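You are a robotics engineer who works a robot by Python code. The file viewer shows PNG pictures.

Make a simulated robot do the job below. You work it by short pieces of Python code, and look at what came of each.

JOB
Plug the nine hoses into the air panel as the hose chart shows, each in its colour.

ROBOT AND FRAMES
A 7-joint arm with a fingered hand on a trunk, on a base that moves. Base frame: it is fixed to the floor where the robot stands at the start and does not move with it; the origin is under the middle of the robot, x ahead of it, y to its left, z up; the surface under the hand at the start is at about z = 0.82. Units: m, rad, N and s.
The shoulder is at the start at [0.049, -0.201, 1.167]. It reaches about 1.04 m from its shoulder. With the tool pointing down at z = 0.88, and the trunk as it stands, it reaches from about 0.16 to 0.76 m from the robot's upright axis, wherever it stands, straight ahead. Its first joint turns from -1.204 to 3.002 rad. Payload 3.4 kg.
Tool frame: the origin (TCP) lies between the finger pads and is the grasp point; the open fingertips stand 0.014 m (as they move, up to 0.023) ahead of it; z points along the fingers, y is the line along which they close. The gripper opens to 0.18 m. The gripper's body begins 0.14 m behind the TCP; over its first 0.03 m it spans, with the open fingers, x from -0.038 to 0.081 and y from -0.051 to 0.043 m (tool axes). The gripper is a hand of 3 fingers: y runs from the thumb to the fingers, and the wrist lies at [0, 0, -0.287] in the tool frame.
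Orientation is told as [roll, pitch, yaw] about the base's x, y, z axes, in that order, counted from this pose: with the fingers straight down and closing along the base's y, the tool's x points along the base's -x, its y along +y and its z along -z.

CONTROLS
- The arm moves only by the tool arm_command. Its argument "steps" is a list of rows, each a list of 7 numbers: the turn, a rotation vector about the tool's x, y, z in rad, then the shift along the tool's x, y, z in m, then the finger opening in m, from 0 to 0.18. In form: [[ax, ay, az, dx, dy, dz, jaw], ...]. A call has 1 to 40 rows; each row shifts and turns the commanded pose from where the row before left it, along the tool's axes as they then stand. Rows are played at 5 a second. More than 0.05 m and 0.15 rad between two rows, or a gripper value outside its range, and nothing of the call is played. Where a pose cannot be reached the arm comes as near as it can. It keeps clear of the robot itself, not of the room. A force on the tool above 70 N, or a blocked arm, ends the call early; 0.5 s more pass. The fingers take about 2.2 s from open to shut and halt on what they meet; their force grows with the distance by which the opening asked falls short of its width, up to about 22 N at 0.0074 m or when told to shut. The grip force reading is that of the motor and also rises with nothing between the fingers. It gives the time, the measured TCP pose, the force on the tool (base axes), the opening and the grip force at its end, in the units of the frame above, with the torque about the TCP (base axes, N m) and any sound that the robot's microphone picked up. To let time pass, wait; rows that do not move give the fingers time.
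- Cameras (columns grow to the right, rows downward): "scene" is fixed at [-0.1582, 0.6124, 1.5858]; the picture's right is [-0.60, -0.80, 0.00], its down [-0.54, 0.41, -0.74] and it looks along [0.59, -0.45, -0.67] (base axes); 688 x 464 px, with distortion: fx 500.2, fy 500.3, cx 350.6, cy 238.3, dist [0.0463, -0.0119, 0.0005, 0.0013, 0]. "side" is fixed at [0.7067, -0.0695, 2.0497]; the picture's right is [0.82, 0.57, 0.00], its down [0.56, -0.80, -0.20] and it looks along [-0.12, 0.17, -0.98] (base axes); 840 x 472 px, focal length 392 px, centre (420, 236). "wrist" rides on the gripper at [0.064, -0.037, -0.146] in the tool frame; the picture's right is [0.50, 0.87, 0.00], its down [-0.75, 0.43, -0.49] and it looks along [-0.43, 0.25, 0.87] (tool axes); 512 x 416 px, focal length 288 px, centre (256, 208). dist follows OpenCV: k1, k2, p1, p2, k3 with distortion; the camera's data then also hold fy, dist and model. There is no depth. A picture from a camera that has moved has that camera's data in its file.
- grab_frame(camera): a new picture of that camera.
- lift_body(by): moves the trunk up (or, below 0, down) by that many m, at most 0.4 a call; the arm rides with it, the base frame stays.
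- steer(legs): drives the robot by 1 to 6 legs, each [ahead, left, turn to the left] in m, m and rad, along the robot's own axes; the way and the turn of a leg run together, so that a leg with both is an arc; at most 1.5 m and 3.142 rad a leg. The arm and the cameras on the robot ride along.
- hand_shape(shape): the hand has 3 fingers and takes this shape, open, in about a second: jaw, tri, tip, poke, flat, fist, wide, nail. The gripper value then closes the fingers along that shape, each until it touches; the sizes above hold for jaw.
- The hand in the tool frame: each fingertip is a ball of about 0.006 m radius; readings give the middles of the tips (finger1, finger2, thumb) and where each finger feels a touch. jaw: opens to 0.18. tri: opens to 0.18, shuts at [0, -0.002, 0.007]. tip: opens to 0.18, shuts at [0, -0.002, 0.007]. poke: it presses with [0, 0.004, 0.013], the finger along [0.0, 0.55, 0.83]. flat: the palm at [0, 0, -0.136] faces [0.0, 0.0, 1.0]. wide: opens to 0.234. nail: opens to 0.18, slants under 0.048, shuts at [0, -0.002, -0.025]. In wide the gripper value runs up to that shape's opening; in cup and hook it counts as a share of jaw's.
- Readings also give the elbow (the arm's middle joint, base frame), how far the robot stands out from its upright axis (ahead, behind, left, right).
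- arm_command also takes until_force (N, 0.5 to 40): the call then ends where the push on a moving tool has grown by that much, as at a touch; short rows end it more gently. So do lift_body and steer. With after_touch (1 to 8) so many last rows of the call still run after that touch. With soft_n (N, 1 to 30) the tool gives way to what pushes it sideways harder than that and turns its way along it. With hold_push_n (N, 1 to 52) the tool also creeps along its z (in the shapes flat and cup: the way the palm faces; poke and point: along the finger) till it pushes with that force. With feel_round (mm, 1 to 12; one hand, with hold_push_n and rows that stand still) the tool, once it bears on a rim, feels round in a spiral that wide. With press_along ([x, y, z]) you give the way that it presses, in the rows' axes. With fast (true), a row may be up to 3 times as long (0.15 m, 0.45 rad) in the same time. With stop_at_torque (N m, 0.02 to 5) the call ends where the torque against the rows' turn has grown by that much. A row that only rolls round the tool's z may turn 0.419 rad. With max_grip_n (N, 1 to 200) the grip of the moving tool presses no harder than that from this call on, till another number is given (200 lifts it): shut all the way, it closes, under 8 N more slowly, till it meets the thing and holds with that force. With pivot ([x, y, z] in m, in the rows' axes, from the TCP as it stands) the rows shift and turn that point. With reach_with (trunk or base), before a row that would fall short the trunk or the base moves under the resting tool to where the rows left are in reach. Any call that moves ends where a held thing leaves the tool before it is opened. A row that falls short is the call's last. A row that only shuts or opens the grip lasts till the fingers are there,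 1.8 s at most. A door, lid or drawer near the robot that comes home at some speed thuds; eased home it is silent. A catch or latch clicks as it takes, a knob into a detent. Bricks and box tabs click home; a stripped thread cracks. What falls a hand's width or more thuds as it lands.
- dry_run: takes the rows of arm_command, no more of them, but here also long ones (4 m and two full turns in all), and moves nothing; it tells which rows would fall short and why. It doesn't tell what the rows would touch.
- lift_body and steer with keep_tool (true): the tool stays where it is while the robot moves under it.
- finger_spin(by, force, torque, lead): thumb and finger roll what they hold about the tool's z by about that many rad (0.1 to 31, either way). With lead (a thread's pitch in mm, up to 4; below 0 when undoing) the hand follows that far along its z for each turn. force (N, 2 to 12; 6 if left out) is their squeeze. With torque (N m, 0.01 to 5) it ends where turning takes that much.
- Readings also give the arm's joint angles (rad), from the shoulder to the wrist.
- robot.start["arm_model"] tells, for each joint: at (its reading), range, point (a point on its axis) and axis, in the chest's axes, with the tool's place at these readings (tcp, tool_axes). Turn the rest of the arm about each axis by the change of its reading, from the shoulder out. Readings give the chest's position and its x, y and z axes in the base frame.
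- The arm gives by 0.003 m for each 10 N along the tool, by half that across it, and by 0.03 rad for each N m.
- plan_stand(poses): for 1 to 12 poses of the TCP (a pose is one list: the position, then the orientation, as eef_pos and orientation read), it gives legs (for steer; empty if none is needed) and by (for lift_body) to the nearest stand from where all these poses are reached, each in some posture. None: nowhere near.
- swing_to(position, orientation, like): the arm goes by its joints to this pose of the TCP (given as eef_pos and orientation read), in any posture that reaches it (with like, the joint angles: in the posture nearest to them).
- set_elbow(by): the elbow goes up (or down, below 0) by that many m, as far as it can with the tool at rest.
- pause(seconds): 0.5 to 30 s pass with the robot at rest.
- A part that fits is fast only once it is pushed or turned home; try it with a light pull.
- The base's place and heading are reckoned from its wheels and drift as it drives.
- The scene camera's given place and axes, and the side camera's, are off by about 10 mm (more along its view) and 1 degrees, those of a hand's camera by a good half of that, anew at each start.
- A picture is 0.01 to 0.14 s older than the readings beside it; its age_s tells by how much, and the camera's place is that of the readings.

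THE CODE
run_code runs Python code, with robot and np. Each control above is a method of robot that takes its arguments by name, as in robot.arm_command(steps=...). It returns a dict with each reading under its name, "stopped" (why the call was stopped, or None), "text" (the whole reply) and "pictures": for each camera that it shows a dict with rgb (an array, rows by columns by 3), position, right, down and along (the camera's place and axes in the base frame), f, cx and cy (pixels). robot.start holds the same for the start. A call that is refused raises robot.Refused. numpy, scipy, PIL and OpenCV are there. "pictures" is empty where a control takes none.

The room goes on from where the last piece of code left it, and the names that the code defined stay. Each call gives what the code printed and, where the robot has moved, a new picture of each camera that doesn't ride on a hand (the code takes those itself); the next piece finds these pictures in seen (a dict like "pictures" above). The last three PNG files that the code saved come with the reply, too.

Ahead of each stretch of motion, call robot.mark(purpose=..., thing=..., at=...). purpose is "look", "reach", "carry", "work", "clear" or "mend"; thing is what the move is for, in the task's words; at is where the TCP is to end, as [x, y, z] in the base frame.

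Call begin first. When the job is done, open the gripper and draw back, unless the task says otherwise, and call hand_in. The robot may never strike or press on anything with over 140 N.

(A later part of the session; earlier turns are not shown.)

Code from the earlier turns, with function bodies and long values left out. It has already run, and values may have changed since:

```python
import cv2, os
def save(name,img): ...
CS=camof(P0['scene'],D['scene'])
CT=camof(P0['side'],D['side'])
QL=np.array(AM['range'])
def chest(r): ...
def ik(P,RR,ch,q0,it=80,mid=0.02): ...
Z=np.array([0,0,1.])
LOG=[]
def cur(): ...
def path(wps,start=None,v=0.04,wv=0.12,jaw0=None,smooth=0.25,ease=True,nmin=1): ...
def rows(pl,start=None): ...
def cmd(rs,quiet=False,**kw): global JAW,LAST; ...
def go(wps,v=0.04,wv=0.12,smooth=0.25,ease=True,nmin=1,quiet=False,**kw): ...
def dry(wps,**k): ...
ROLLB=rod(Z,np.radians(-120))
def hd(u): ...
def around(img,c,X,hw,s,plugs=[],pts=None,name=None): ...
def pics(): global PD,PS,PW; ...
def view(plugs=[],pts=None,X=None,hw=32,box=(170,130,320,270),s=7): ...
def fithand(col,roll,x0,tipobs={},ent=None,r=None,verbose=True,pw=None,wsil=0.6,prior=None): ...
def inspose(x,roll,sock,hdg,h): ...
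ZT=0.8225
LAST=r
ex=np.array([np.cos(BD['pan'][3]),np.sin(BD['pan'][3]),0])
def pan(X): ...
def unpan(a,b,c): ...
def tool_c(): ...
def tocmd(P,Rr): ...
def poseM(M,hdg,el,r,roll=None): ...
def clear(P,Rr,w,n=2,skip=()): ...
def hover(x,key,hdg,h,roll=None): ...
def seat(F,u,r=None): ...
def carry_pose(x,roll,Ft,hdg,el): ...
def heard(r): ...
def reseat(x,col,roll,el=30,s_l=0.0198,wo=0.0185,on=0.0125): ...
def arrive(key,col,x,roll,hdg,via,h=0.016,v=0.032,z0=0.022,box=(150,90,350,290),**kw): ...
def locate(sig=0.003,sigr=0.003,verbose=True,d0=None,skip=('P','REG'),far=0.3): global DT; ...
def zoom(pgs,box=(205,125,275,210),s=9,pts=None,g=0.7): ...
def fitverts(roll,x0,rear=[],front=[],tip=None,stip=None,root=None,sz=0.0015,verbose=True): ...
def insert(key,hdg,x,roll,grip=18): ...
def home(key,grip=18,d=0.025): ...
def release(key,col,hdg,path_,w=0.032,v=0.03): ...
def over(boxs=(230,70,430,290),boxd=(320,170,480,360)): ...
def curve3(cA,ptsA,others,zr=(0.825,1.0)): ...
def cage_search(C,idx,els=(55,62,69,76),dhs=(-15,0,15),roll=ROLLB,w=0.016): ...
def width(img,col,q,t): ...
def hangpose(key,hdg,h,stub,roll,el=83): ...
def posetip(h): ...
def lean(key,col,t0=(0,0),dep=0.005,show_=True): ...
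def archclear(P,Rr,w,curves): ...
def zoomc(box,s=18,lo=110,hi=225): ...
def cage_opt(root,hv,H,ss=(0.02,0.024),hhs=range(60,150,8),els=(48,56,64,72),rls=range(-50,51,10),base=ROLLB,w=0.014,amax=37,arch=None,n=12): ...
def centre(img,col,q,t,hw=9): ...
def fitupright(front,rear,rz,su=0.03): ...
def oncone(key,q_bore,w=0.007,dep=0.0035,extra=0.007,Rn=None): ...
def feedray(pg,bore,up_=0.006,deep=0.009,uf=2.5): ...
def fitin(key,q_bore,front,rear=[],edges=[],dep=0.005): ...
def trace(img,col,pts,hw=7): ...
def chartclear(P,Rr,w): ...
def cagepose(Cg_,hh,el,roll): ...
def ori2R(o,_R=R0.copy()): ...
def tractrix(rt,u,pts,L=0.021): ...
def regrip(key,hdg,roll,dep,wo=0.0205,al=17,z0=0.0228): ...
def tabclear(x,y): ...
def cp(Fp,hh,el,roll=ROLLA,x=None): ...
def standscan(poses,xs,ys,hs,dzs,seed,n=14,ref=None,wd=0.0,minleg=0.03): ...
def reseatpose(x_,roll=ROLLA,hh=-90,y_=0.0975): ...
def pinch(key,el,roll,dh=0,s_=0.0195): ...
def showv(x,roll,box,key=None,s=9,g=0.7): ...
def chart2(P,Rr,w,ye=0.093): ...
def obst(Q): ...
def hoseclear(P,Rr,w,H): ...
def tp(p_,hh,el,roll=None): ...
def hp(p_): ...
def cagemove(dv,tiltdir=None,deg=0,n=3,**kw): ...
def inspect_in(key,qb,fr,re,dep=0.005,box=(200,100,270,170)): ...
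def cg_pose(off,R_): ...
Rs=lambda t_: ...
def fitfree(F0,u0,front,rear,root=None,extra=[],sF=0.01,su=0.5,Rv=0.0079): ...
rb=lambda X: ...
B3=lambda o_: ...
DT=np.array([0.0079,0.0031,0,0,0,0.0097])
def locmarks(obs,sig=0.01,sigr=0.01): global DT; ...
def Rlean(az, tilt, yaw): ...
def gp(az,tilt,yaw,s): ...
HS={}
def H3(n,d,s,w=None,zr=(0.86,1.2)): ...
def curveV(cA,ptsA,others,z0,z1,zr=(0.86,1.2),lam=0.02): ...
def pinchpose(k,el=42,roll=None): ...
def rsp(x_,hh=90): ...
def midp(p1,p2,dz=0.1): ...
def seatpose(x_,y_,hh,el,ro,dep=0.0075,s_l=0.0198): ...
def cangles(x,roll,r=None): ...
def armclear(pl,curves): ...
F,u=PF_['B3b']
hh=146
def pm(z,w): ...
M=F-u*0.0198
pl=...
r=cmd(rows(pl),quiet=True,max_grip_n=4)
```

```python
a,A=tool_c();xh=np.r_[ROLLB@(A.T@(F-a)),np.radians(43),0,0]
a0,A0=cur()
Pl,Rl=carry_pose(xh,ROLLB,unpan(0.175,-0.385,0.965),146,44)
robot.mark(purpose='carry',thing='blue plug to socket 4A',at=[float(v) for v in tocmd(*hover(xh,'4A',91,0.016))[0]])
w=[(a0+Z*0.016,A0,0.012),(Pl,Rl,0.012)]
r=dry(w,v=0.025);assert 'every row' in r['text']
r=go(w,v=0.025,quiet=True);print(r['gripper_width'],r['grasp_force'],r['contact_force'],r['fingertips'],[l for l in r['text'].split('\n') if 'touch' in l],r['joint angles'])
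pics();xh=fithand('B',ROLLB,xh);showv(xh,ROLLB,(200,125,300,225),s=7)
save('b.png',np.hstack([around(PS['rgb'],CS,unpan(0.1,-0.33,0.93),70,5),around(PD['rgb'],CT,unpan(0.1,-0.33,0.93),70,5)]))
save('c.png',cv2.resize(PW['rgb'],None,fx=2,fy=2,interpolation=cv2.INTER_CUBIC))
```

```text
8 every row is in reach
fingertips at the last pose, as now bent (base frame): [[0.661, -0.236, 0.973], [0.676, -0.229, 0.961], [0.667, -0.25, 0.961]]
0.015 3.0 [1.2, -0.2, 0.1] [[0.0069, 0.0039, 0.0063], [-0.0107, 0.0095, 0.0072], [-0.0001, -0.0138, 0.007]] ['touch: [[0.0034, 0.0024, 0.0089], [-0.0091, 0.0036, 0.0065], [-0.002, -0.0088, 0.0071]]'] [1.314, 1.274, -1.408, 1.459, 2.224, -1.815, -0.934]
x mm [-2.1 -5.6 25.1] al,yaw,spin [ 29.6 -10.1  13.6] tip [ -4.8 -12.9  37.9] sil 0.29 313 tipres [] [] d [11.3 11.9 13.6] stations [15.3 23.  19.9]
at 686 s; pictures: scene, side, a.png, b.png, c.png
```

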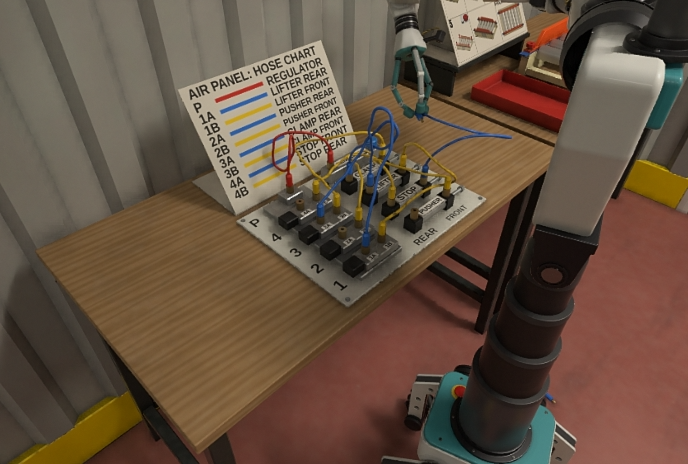

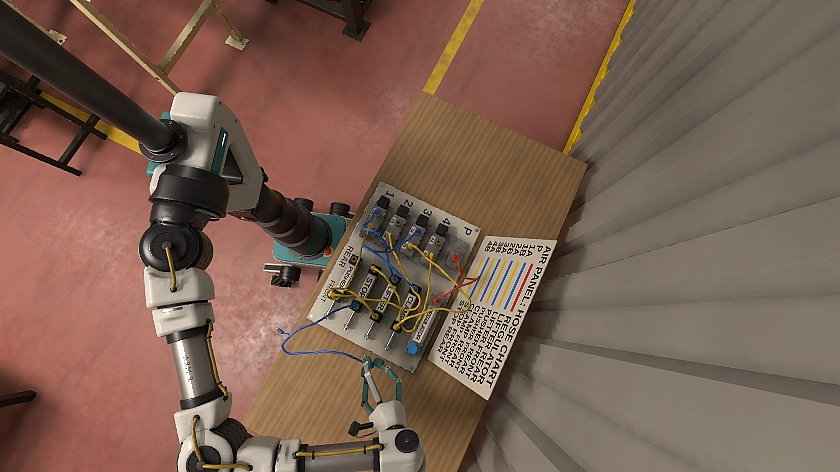

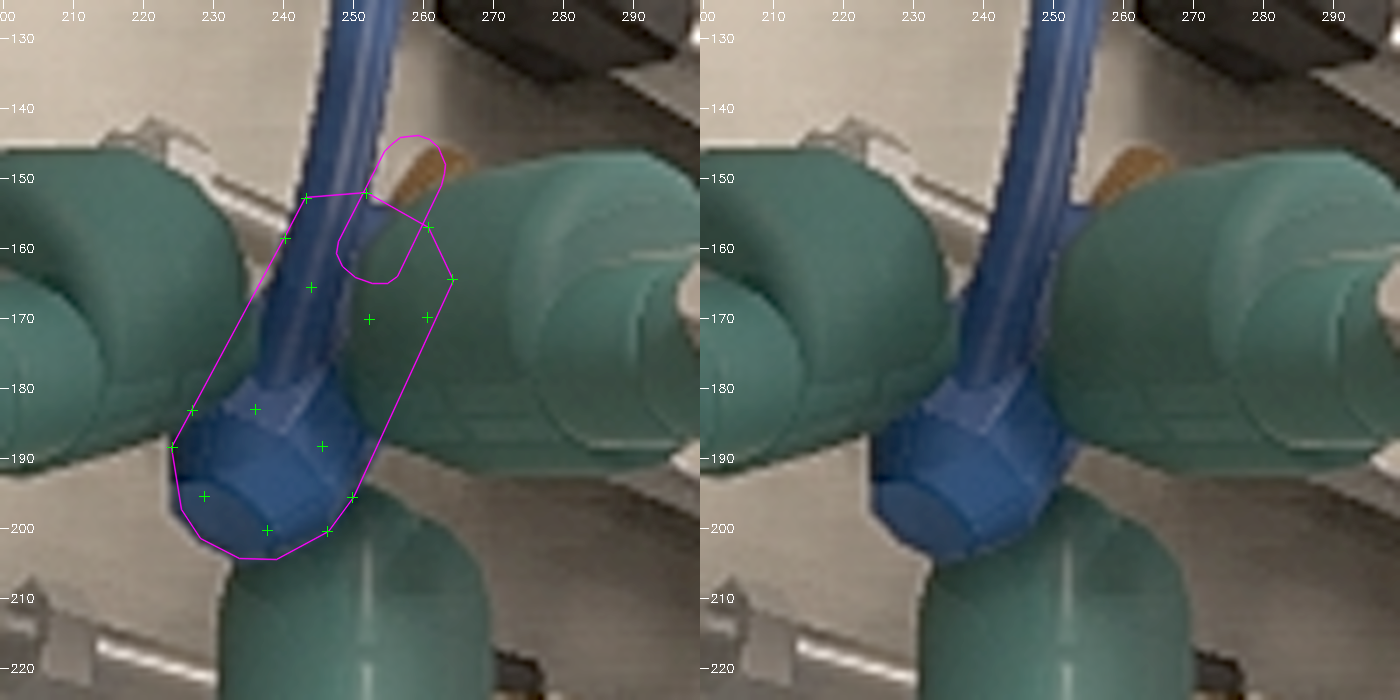

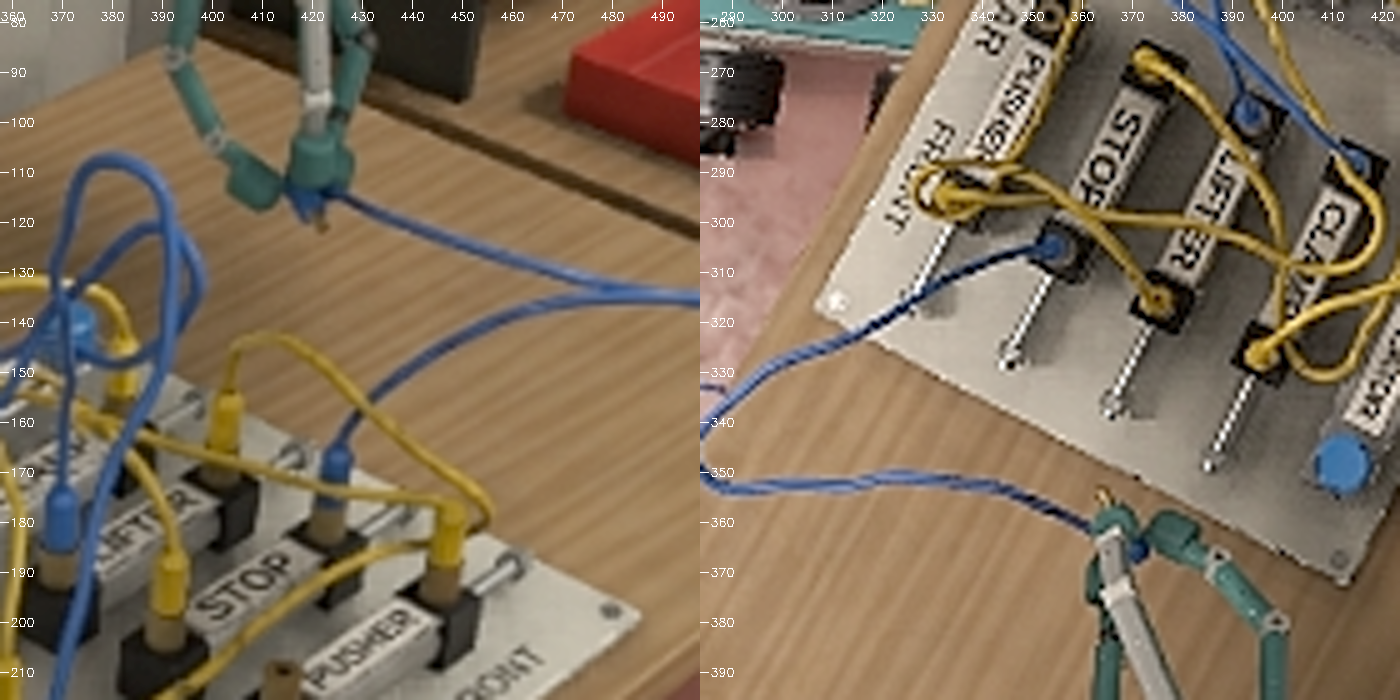

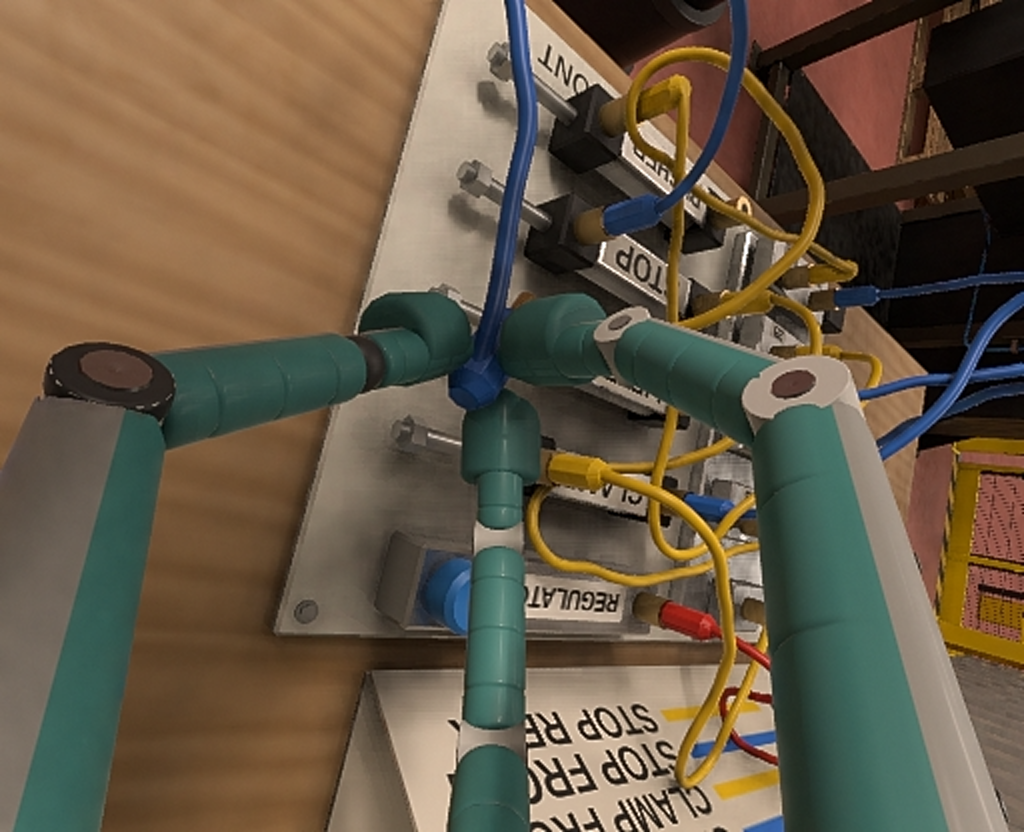

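```python
xh=fitverts(ROLLB,np.array([-0.001,-0.006,0.024,np.radians(32),0,0]),rear=[(224,189),(226.5,182.5),(232,179.5),(239.5,186),(247.5,189.5),(250.5,196)],tip=(262.5,149.5),root=(230.5,197.5),stip=(422,121))
showv(xh,ROLLB,(210,135,280,215),s=10);cangles(xh,ROLLB)
ch=chest(LAST);q0=np.array(LAST['joint angles'])
for h_ in range(90,181,10):
    o=[]
    for hgt in (0.016,-0.0105):
        P_,R_=hover(xh,'4A',h_,hgt);o.append((clear(P_,R_,0.016,1,skip=('4A',))[0],archclear(P_,R_,0.016,HS)))
    x_=np.array([0,-np.tan(np.radians(17))*(0.0228-0.007),0.0228,np.radians(17),0,0]);P2,R2=hover(x_,'4A',h_,-0.017)
    print(h_,o,clear(P2,R2,0.02,1,skip=('4A',))[0],archclear(P2,R2,0.02,HS),round(ik(P_,R_,ch,q0)[2],2),round(ik(P2,R2,ch,q0)[2],2))
```

```text
x [-1.3 -6.9 24.9] [31.9 -5.3 -9. ] tip(tool) [14.2  5.1 37.6] res [[2.2, 0.7, -3.4, -0.2, -2.2, -0.2, 1.7, -5.5, 0.4, 1.3, -4.3, 2.1], [], [0.3, -0.3], [0.8, 1.8], [1.1, -0.6], [-0.6, 1.6, 1.5]] stations [15.3 22.4 21.5]
angles [359.  92. 259.] gaps [168. 100.  92.] stations [15.3 22.4 21.5]
90 [((39.1, '4B', 'th', 0), (0.045, '3A', 53)), ((25.2, '3A', 'th', 7), (0.029, '3A', 56))] (20.3, 'valve3', 'f1', 0) (0.026, '3A', 56) 0.36 0.55
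100 [((37.0, '4B', 'th', 0), (0.044, '3A', 55)), ((25.3, '3A', 'th', 7), (0.028, '3A', 56))] (20.3, 'valve3', 'f1', 0) (0.027, '3A', 57) 0.38 0.55
110 [((35.1, '4B', 'th', 0), (0.041, '3A', 56)), ((26.5, 'valve3', 'f1', 0), (0.028, '3A', 56))] (20.3, 'valve3', 'f1', 0) (0.026, '3B', 56) 0.4 0.56
120 [((33.2, '4B', 'th', 0), (0.04, '3A', 56)), ((26.5, 'valve3', 'f1', 0), (0.028, '3A', 58))] (18.7, '4B', 'th', 4) (0.022, '3B', 56) 0.42 0.56
130 [((31.6, '4B', 'th', 0), (0.041, '3A', 56)), ((24.4, '4B', 'th', 2), (0.028, '3A', 59))] (14.3, '4B', 'th', 5) (0.02, '3B', 56) 0.44 0.57
140 [((30.2, '4B', 'th', 0), (0.039, '3A', 6)), ((20.9, '4B', 'th', 3), (0.025, '3B', 56))] (10.3, '4B', 'th', 5) (0.019, '3B', 56) 0.45 0.57
150 [((26.7, '3A', 'f1', 7), (0.032, '3A', 8)), ((16.5, '3A', 'f1', 9), (0.023, '3A', 9))] (7.5, '4B', 'th', 5) (0.019, '3B', 56) 0.46 0.56
160 [((21.0, '3A', 'f1', 8), (0.025, '3A', 8)), ((6.1, '3A', 'f1', 10), (0.012, '3A', 10))] (6.3, '4B', 'th', 5) (0.016, '3A', 9) 0.39 0.52
170 [((17.6, '3A', 'f1', 8), (0.02, '3A', 8)), ((-3.2, '3A', 'f1', 9), (0.002, '3A', 10))] (3.5, '3A', 'f1', 9) (0.009, '3A', 9) 0.33 0.48
180 [((16.9, '3A', 'f1', 7), (0.016, '3A', 8)), ((-6.3, '3A', 'f1', 9), (-0.004, '3A', 10))] (0.8, '3A', 'f1', 9) (0.005, '3A', 10) 0.28 0.44
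at 686 s; pictures: a.png
```

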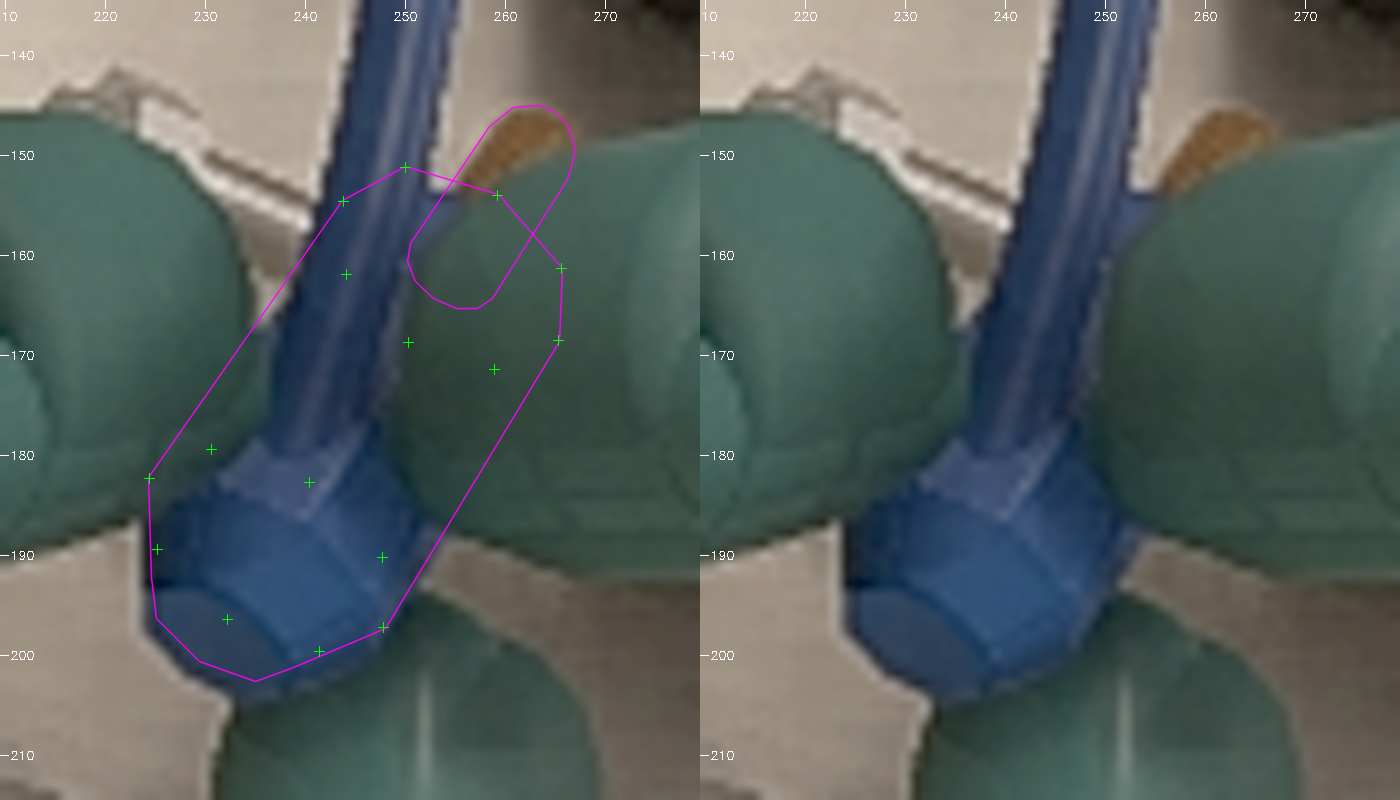

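```python
def upr(x,X,hdg,roll=ROLLB): return tocmd(*inspose(x,roll,X,hdg+hd(ex),0))
W1=upr(xh,unpan(0.205,-0.345,1.075),155);W2=upr(xh,unpan(0.24,-0.17,1.11),155);W3=upr(xh,unpan(0.23,-0.03,1.07),150);W4=tocmd(*hover(xh,'4A',145,0.06));W5=tocmd(*hover(xh,'4A',145,0.016))
w=[(*W,0.012) for W in (W1,W2,W3,W4,W5)]
r=dry(w,v=0.035,wv=0.1);pl=path(w,v=0.035,wv=0.1)
print(armclear(pl,[HS['1A'],HS['3A']]))
print([archclear(p+DT[:3],R,0.016,HS) for p,R,j in pl]);print([clear(p+DT[:3],R,0.016,1,skip=('4A',))[0][:2] for p,R,j in pl])
print({k:pan(HS[k]).round(3).tolist() for k in ('1A','3A','P')})
```

```text
30 would fall short: row 13, 14 (row 13: joint 4 at its end (1 is at the shoulder); short by 0.011 m and 0.087 rad; another posture of the arm reaches the last pose; with reach_with the robot looks for a place from which the rows are in reach)
fingertips at the last pose, as now bent (base frame): [[0.616, 0.159, 0.932], [0.632, 0.165, 0.939], [0.622, 0.142, 0.937]]
[(0.26, 0.39), (0.34, 0.388), (0.4, 0.384), (0.42, 0.381), (0.44, 0.378), (0.45, 0.364), (0.38, 0.347), (0.29, 0.332), (0.21, 0.317), (0.12, 0.302), (0.05, 0.288), (-1, 0.275), (-1, 0.262), (-1, 0.249), (-1, 0.234), (-1, 0.221), (-1, 0.21), (-1, 0.204), (0.05, 0.202), (0.11, 0.198), (0.17, 0.189), (0.23, 0.185), (0.3, 0.187), (0.36, 0.185), (0.38, 0.162), (0.39, 0.138), (0.42, 0.115), (0.45, 0.09), (0.46, 0.073), (0.45, 0.064)]
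[(0.108, '3B', 25), (0.108, '3B', 24), (0.108, '3B', 24), (0.11, '3B', 24), (0.113, '3B', 24), (0.117, '3B', 24), (0.122, '3B', 24), (0.127, '3B', 24), (0.134, '3B', 24), (0.14, '3B', 0), (0.145, '1B', 3), (0.148, '1B', 8), (0.151, '1B', 8), (0.154, '1B', 8), (0.153, '1B', 8), (0.155, '1B', 8), (0.136, '1A', 16), (0.114, '1A', 16), (0.1, '1A', 16), (0.088, '1A', 16), (0.078, '1A', 16), (0.081, '1A', 75), (0.075, '1A', 75), (0.076, '1A', 75), (0.064, '1A', 75), (0.063, '1A', 75), (0.073, '1A', 75), (0.057, '3A', 5), (0.042, '3A', 6), (0.036, '3A', 7)]
[(98.7, 'knob'), (102.6, 'CF'), (105.7, 'CF'), (109.9, 'CF'), (115.1, 'CF'), (121.2, 'CF'), (128.2, 'CF'), (135.9, 'CF'), (144.1, 'CF'), (150.8, 'CF'), (158.0, 'CF'), (165.5, 'CF'), (173.4, 'CF'), (181.5, 'CF'), (184.8, 'CF'), (189.1, 'CF'), (196.8, 'CF'), (208.4, 'CR'), (210.2, 'CR'), (210.3, 'CR'), (204.1, 'CR'), (193.3, '4B'), (181.7, '4B'), (168.3, '4B'), (138.4, '4B'), (108.4, '4B'), (81.9, '4B'), (53.0, '3A'), (36.4, '4B'), (29.7, '4B')]
{'1A': [[0.0, 0.0, 0.915], [0.007, -0.022, 0.962], [0.018, -0.048, 1.016], [0.02, -0.07, 1.052], [0.022, -0.086, 1.079], [0.029, -0.096, 1.098], [0.046, -0.098, 1.13], [0.063, -0.094, 1.132], [0.077, -0.093, 1.117], [0.09, -0.098, 1.08], [0.102, -0.113, 1.051], [0.113, -0.134, 1.0], [0.133, -0.157, 0.946], [0.136, -0.16, 0.915]], '3A': [[0.136, 0.0, 0.915], [0.134, -0.02, 0.927], [0.131, -0.039, 0.945], [0.119, -0.076, 0.985], [0.111, -0.103, 1.023], [0.092, -0.117, 1.026], [0.072, -0.125, 1.03], [0.055, -0.128, 1.044], [0.043, -0.13, 1.067], [0.053, -0.13, 1.047], [0.071, -0.128, 1.03], [0.098, -0.132, 1.016], [0.129, -0.141, 1.001], [0.163, -0.152, 0.98], [0.19, -0.159, 0.951], [0.204, -0.16, 0.915]], 'P': [[0.271, -0.035, 0.946], [0.285, -0.054, 0.993], [0.309, -0.071, 0.928], [0.331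, -0.072, 0.977], [0.357, -0.05, 0.907], [0.331, -0.084, 0.973], [0.31, -0.109, 0.971], [0.293, -0.135, 0.962], [0.276, -0.16, 0.923]]}
at 686 s; pictures: scene, side
```

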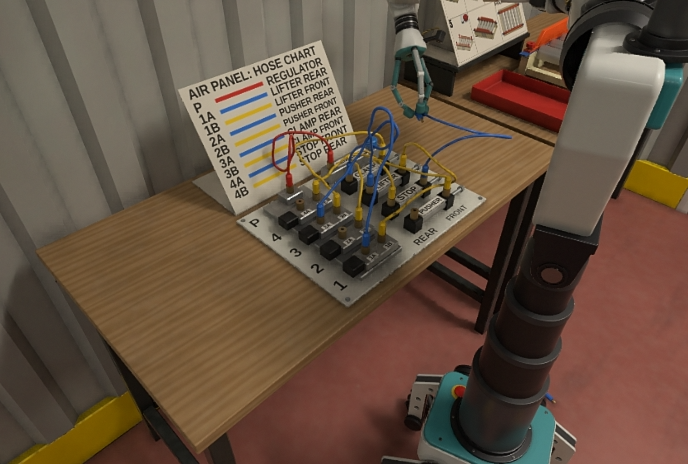

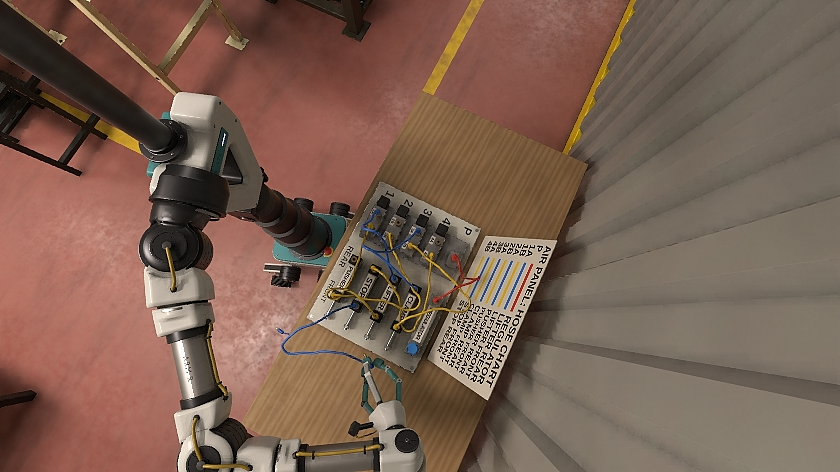

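```python
print(QL.T)
q=np.array(LAST['joint angles'])
for p_,R_,j in pl[::2]:
    q,e,m,el=ik(p_,R_,ch,q,it=30);print(pan(p_).round(3),q.round(2),round(e,3),round(m,2))
```

```text
[[-1.1519 -0.4014 -2.5656  0.0349 -2.8623 -2.0071 -3.002 ]
 [ 2.9671  2.5656  2.5656  2.5133  2.8623  2.0071  3.002 ]]
[ 0.19  -0.397  0.974] [ 1.53  1.28 -1.67  1.49  2.25 -1.74 -0.96] 0.0 0.26
[ 0.191 -0.39   0.993] [ 1.74  1.36 -1.81  1.71  2.15 -1.64 -0.85] 0.0 0.37
[ 0.192 -0.382  1.014] [ 1.9   1.43 -1.87  1.93  2.   -1.58 -0.71] 0.0 0.42
[ 0.193 -0.374  1.036] [ 2.01  1.48 -1.91  2.13  1.84 -1.57 -0.58] 0.0 0.38
[ 0.194 -0.366  1.057] [ 2.09  1.5  -1.93  2.31  1.67 -1.58 -0.45] 0.0 0.21
[ 0.195 -0.358  1.078] [ 2.16  1.5  -1.97  2.46  1.5  -1.61 -0.32] 0.0 0.05
[ 0.196 -0.35   1.1  ] [ 2.17  1.48 -1.99  2.51  1.31 -1.66 -0.2 ] 0.043 0.0
[ 0.2   -0.324  1.119] [ 2.18  1.38 -2.02  2.51  1.2  -1.71 -0.06] 0.078 0.0
[ 0.214 -0.258  1.132] [ 2.25  1.11 -2.07  2.51  1.3  -1.64  0.11] 0.034 0.0
[ 0.227 -0.191  1.145] [ 2.28  0.86 -2.07  2.46  1.4  -1.57  0.21] 0.0 0.05
[ 0.228 -0.124  1.137] [ 2.25  0.64 -2.07  2.35  1.45 -1.52  0.33] 0.0 0.17
[ 0.224 -0.057  1.118] [ 2.2   0.43 -2.06  2.21  1.5  -1.49  0.44] 0.0 0.3
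[ 0.214 -0.019  1.072] [ 2.09  0.3  -2.07  2.14  1.46 -1.49  0.56] 0.0 0.38
[ 0.2   -0.003  1.005] [ 1.94  0.23 -2.09  2.09  1.37 -1.51  0.69] 0.0 0.42
[0.196 0.002 0.951] [ 1.81  0.21 -2.11  2.05  1.26 -1.53  0.74] 0.0 0.46
at 686 s; pictures: none, as the robot has not moved
```

```python
W1=carry_pose(xh,ROLLB,unpan(0.215,-0.345,1.09),152,78);W2=carry_pose(xh,ROLLB,unpan(0.24,-0.17,1.125),155,98);W3=carry_pose(xh,ROLLB,unpan(0.23,-0.03,1.085),150,116)
w=[(*W,0.012) for W in (W1,W2,W3,W4,W5)]
r=dry(w,v=0.035,wv=0.1);pl=path(w,v=0.035,wv=0.1)
print(armclear(pl,[HS['1A'],HS['3A']]))
print([archclear(p+DT[:3],R,0.016,HS)[0] for p,R,j in pl])
```

```text
23 every row is in reach
fingertips at the last pose, as now bent (base frame): [[0.616, 0.159, 0.932], [0.632, 0.165, 0.939], [0.622, 0.142, 0.937]]
[(0.25, 0.392), (0.31, 0.394), (0.34, 0.396), (0.34, 0.401), (0.34, 0.396), (0.33, 0.388), (0.34, 0.378), (0.38, 0.354), (0.42, 0.331), (0.46, 0.312), (0.45, 0.295), (0.44, 0.283), (0.43, 0.262), (0.42, 0.241), (0.43, 0.225), (0.45, 0.214), (0.47, 0.2), (0.45, 0.172), (0.43, 0.143), (0.44, 0.117), (0.45, 0.089), (0.46, 0.073), (0.45, 0.064)]
[0.108, 0.109, 0.115, 0.126, 0.141, 0.157, 0.169, 0.163, 0.162, 0.166, 0.157, 0.141, 0.123, 0.108, 0.104, 0.105, 0.094, 0.074, 0.066, 0.074, 0.056, 0.042, 0.036]
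at 686 s; pictures: scene, side
```

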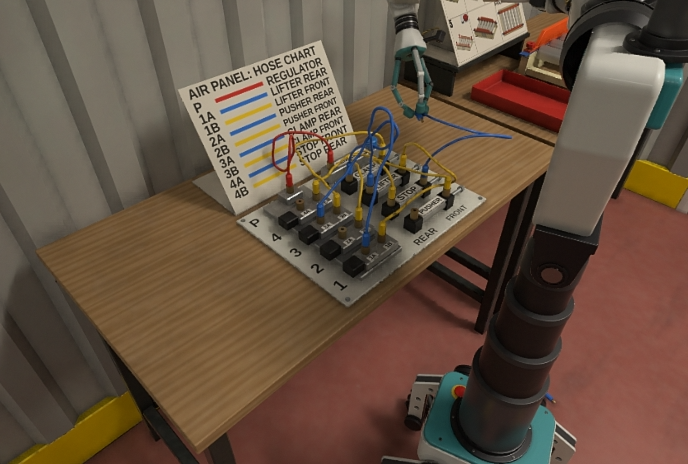

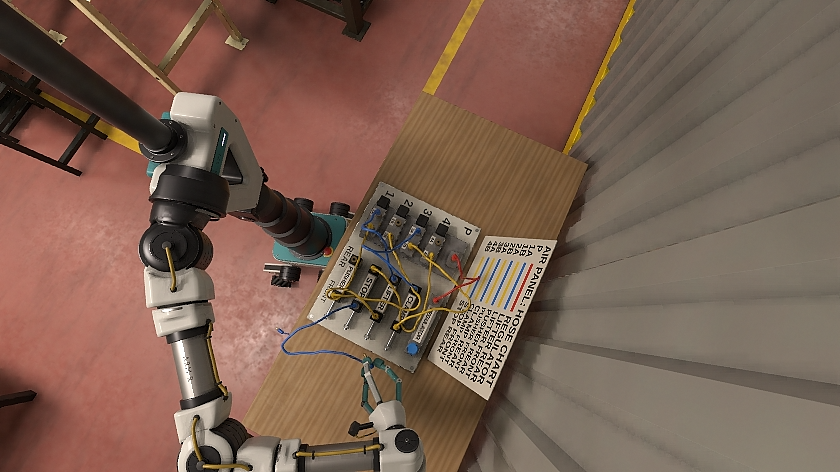

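```python
r=go(w[:3],v=0.035,wv=0.1,quiet=True);print(r['gripper_width'],r['grasp_force'],r['contact_force'],r['fingertips'],[l for l in r['text'].split('\n') if 'touch' in l],r['joint angles'],r['stopped'])
pics();showv(xh,ROLLB,(200,125,300,225),s=7)
save('b.png',np.hstack([around(PS['rgb'],CS,unpan(0.13,-0.15,1.02),100,4),around(PD['rgb'],CT,unpan(0.13,-0.15,1.0),100,4)]))
save('c.png',cv2.resize(PW['rgb'],None,fx=2,fy=2,interpolation=cv2.INTER_CUBIC))
```

```text
0.0149 2.9 [-0.9, 0.3, -0.3] [[0.007, 0.0048, 0.0048], [-0.0097, 0.0081, 0.0063], [-0.0001, -0.0138, 0.007]] ['touch: [-, [-0.0076, 0.0036, 0.0064], [-0.0017, -0.009, 0.0076]]'] [1.892, 0.438, -1.737, 2.047, 1.506, -1.758, 0.319] None
at 690 s; pictures: scene, side, a.png, b.png, c.png
```

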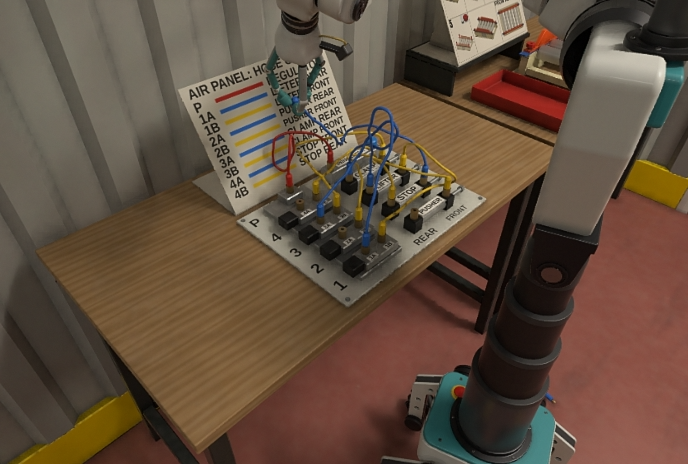

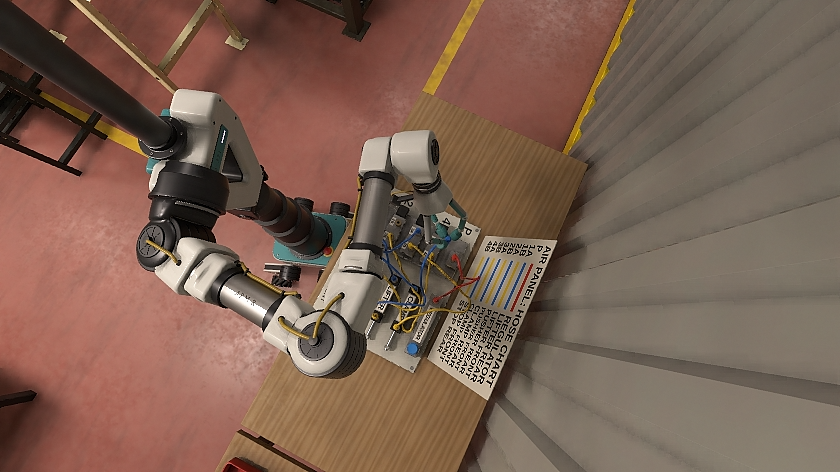

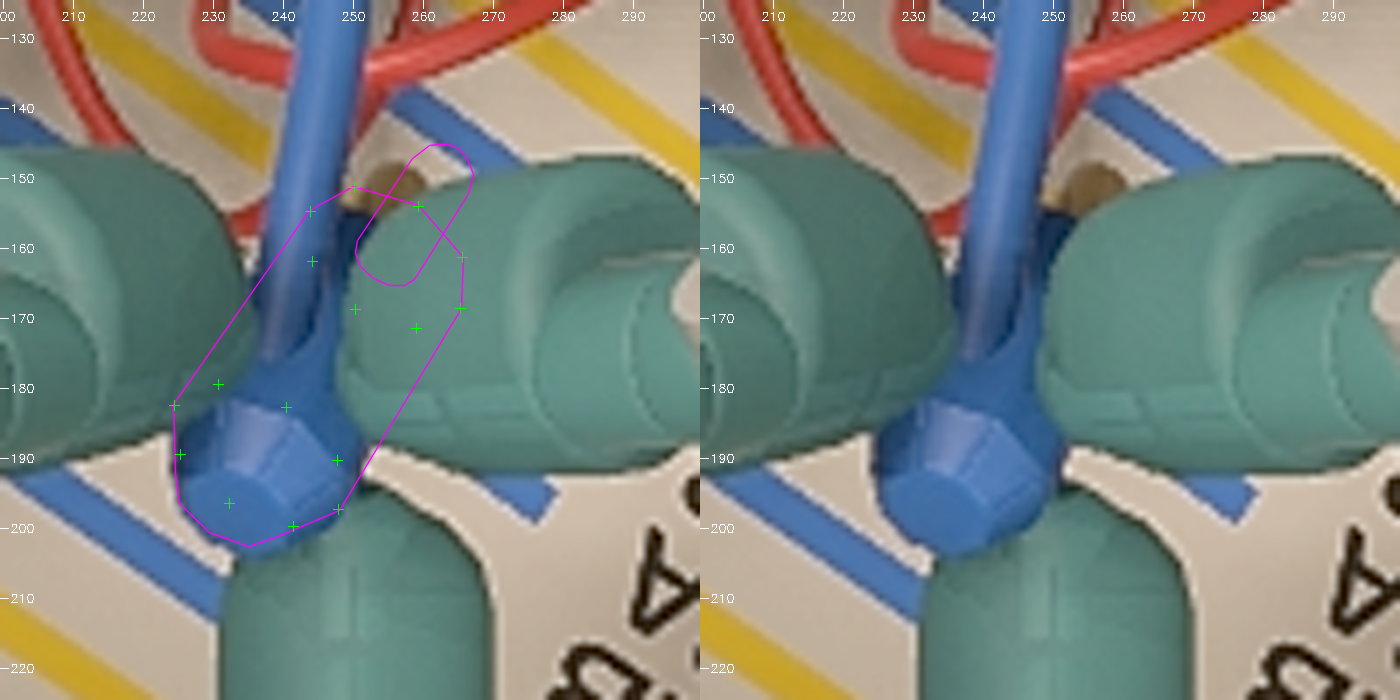

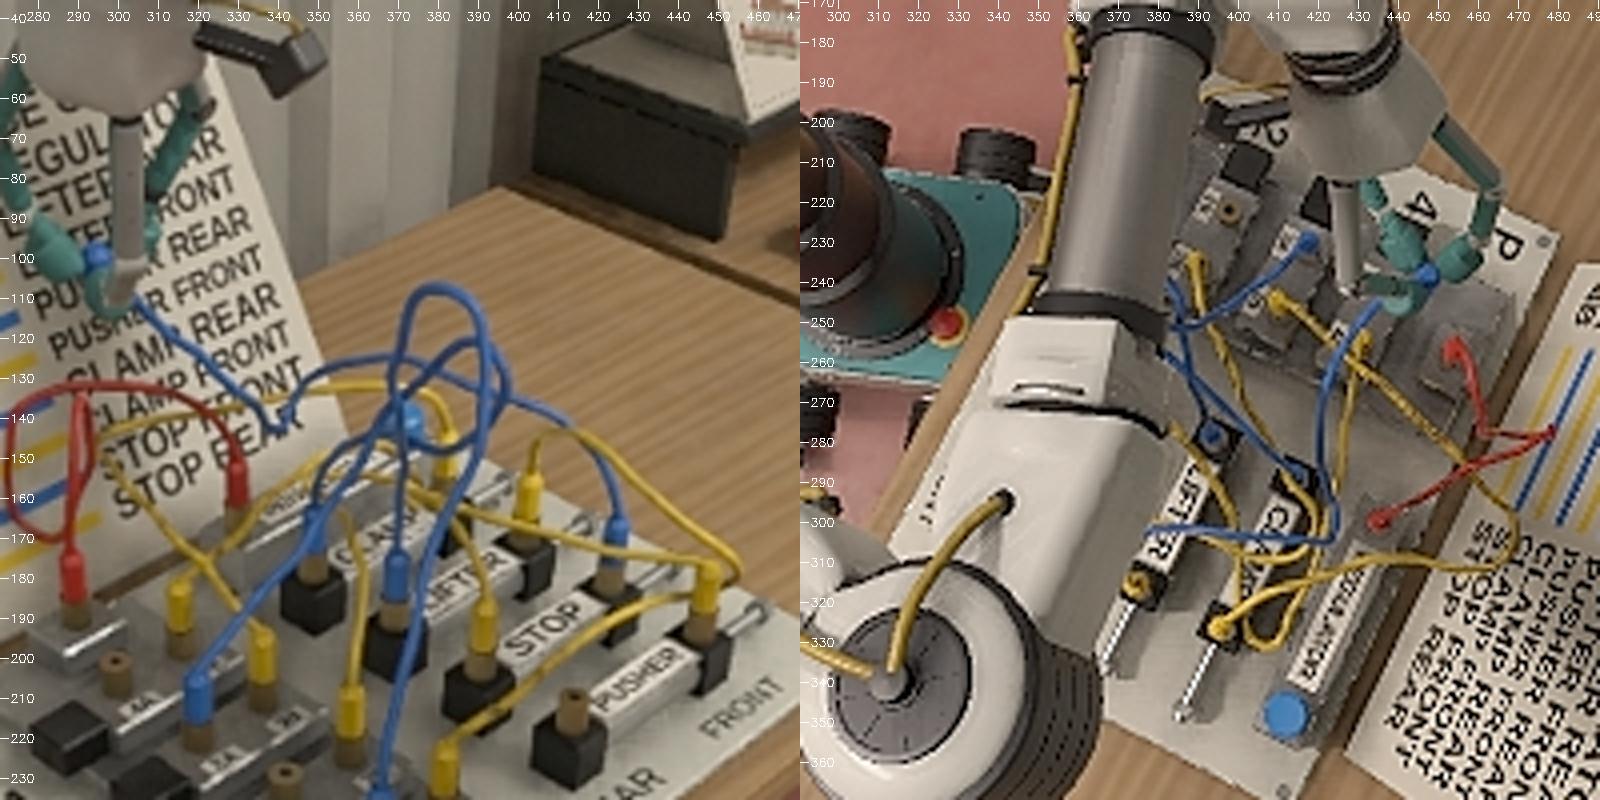

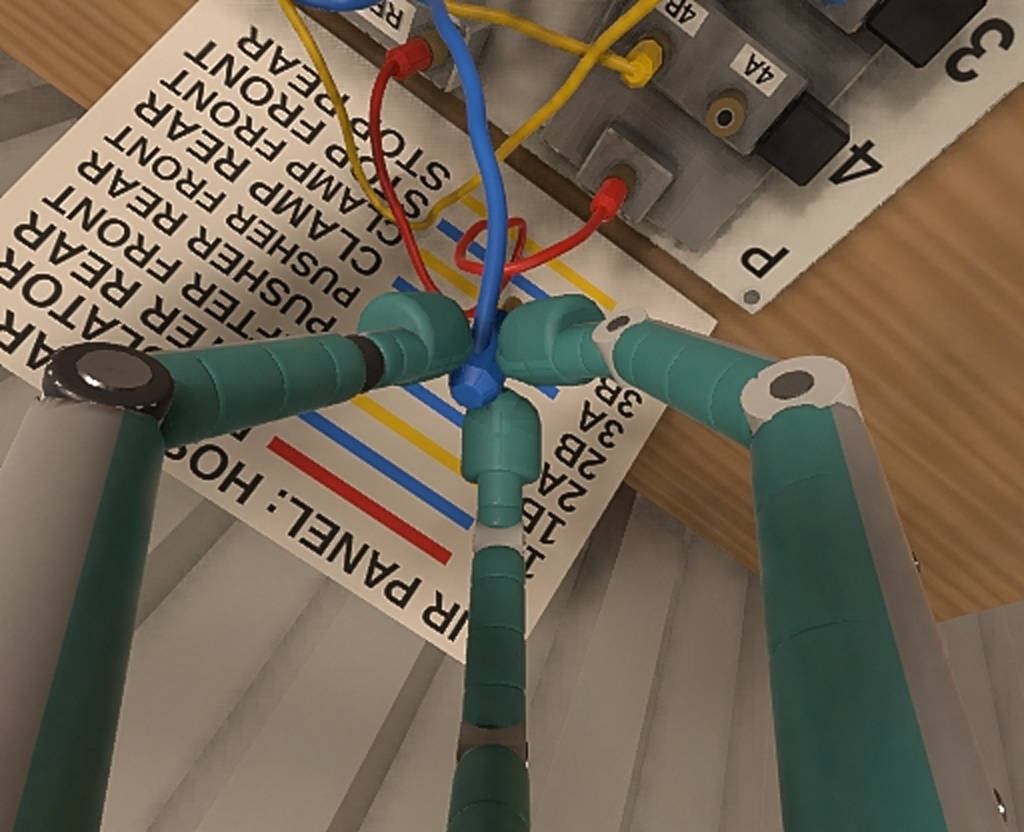

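```python
zoomc((215,138,275,212),s=11,lo=40,hi=220)
x2=fithand('B',ROLLB,np.array([-0.002,-0.004,0.025,np.radians(24),np.radians(-8),0]),tipobs={'wrist':(255.5,151.5)},ent=(234.5,197.5));showv(x2,ROLLB,(210,135,280,215),s=10);cangles(x2,ROLLB)
```

```text
x mm [-3.5 -3.4 24.1] al,yaw,spin [21.  -9.7  8.7] tip [-6.  -8.7 37.9] sil 0.38 288 tipres [-2.6 -5.6] [-0.2  1.2] d [11.7 11.9 12.2] stations [16.6 21.7 17.9]
angles [  7.  94. 253.] gaps [ 88. 159. 114.] stations [16.6 21.7 17.9]
at 690 s; pictures: b.png, a.png
```

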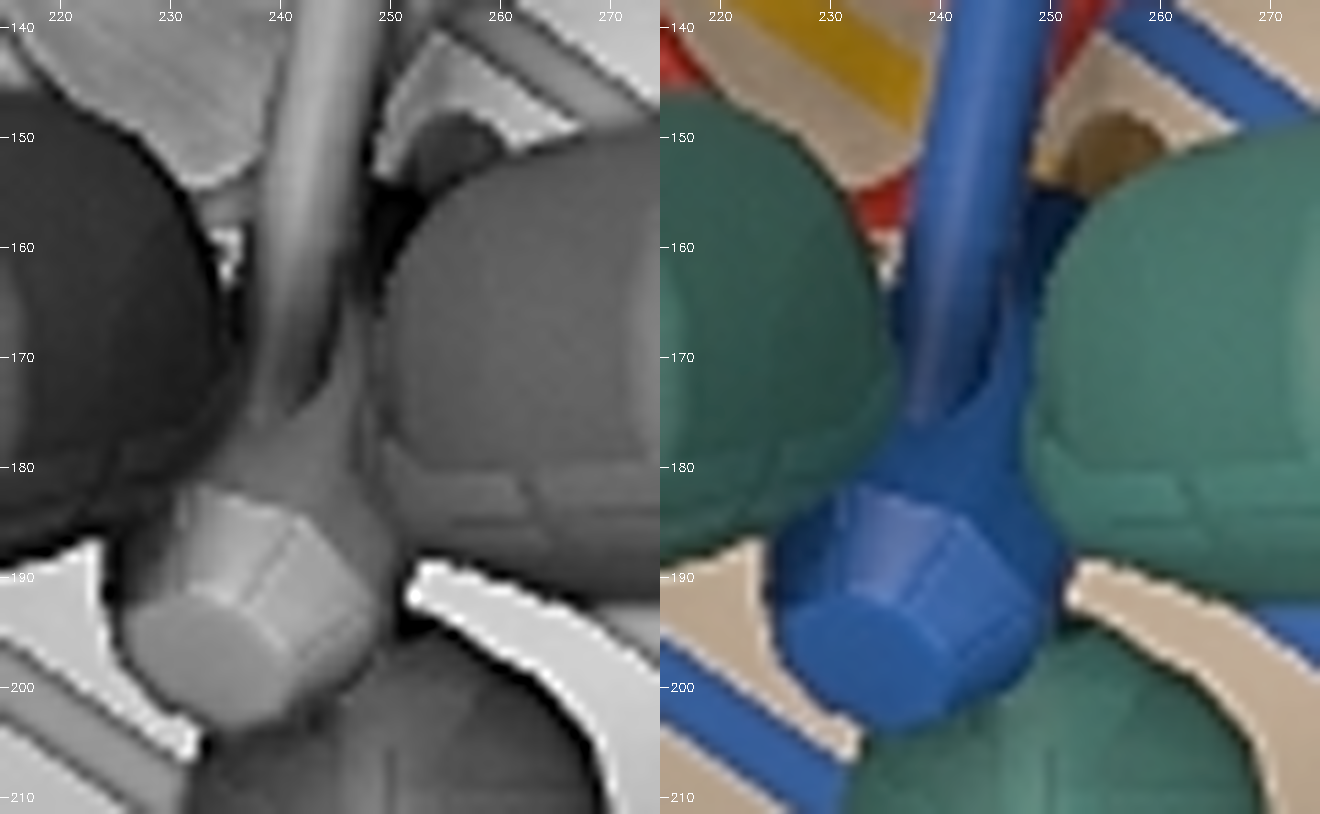

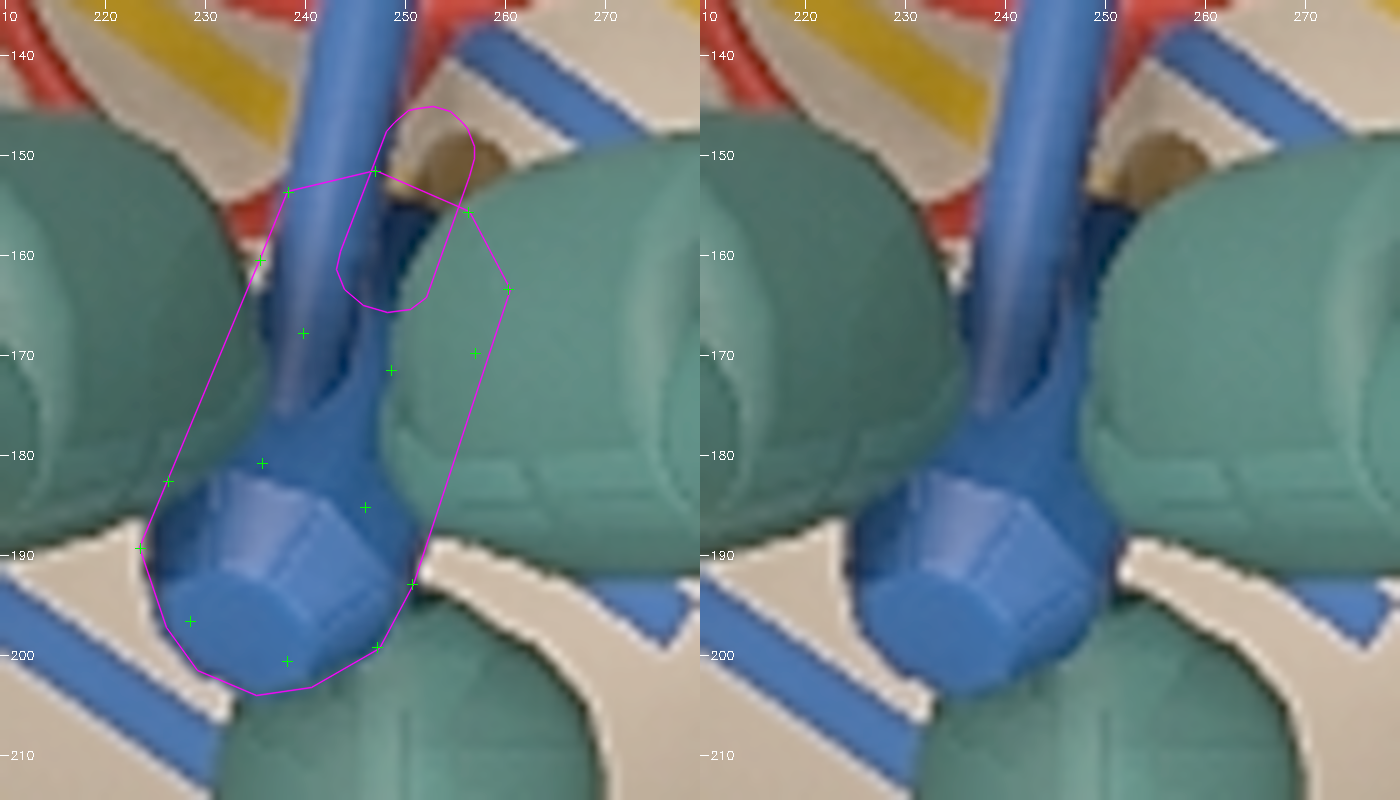

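```python
x2=fitverts(ROLLB,np.array([-0.002,-0.004,0.025,np.radians(22),np.radians(-5),0]),rear=[(223.3,188.5),(231.5,181.3),(242,184.3),(249,192.5)],tip=(255.5,152.5),root=(233.5,197.5));showv(x2,ROLLB,(210,135,280,215),s=10);cangles(x2,ROLLB)
```

```text
x [-1.7 -3.6 24.3] [23.7 -5.6 -1.1] tip(tool) [ 9.9  2.1 38. ] res [[-0.4, 3.7, 0.9, -1.2, 0.7, -0.0, -0.7, -0.5], [], [0.2, -0.4], [], [-1.5, 0.9], [1.0, 0.3, 1.1]] stations [16.1 20.9 19. ]
angles [  4.  90. 257.] gaps [ 87. 167. 107.] stations [16.1 20.9 19. ]
at 690 s; pictures: a.png
```

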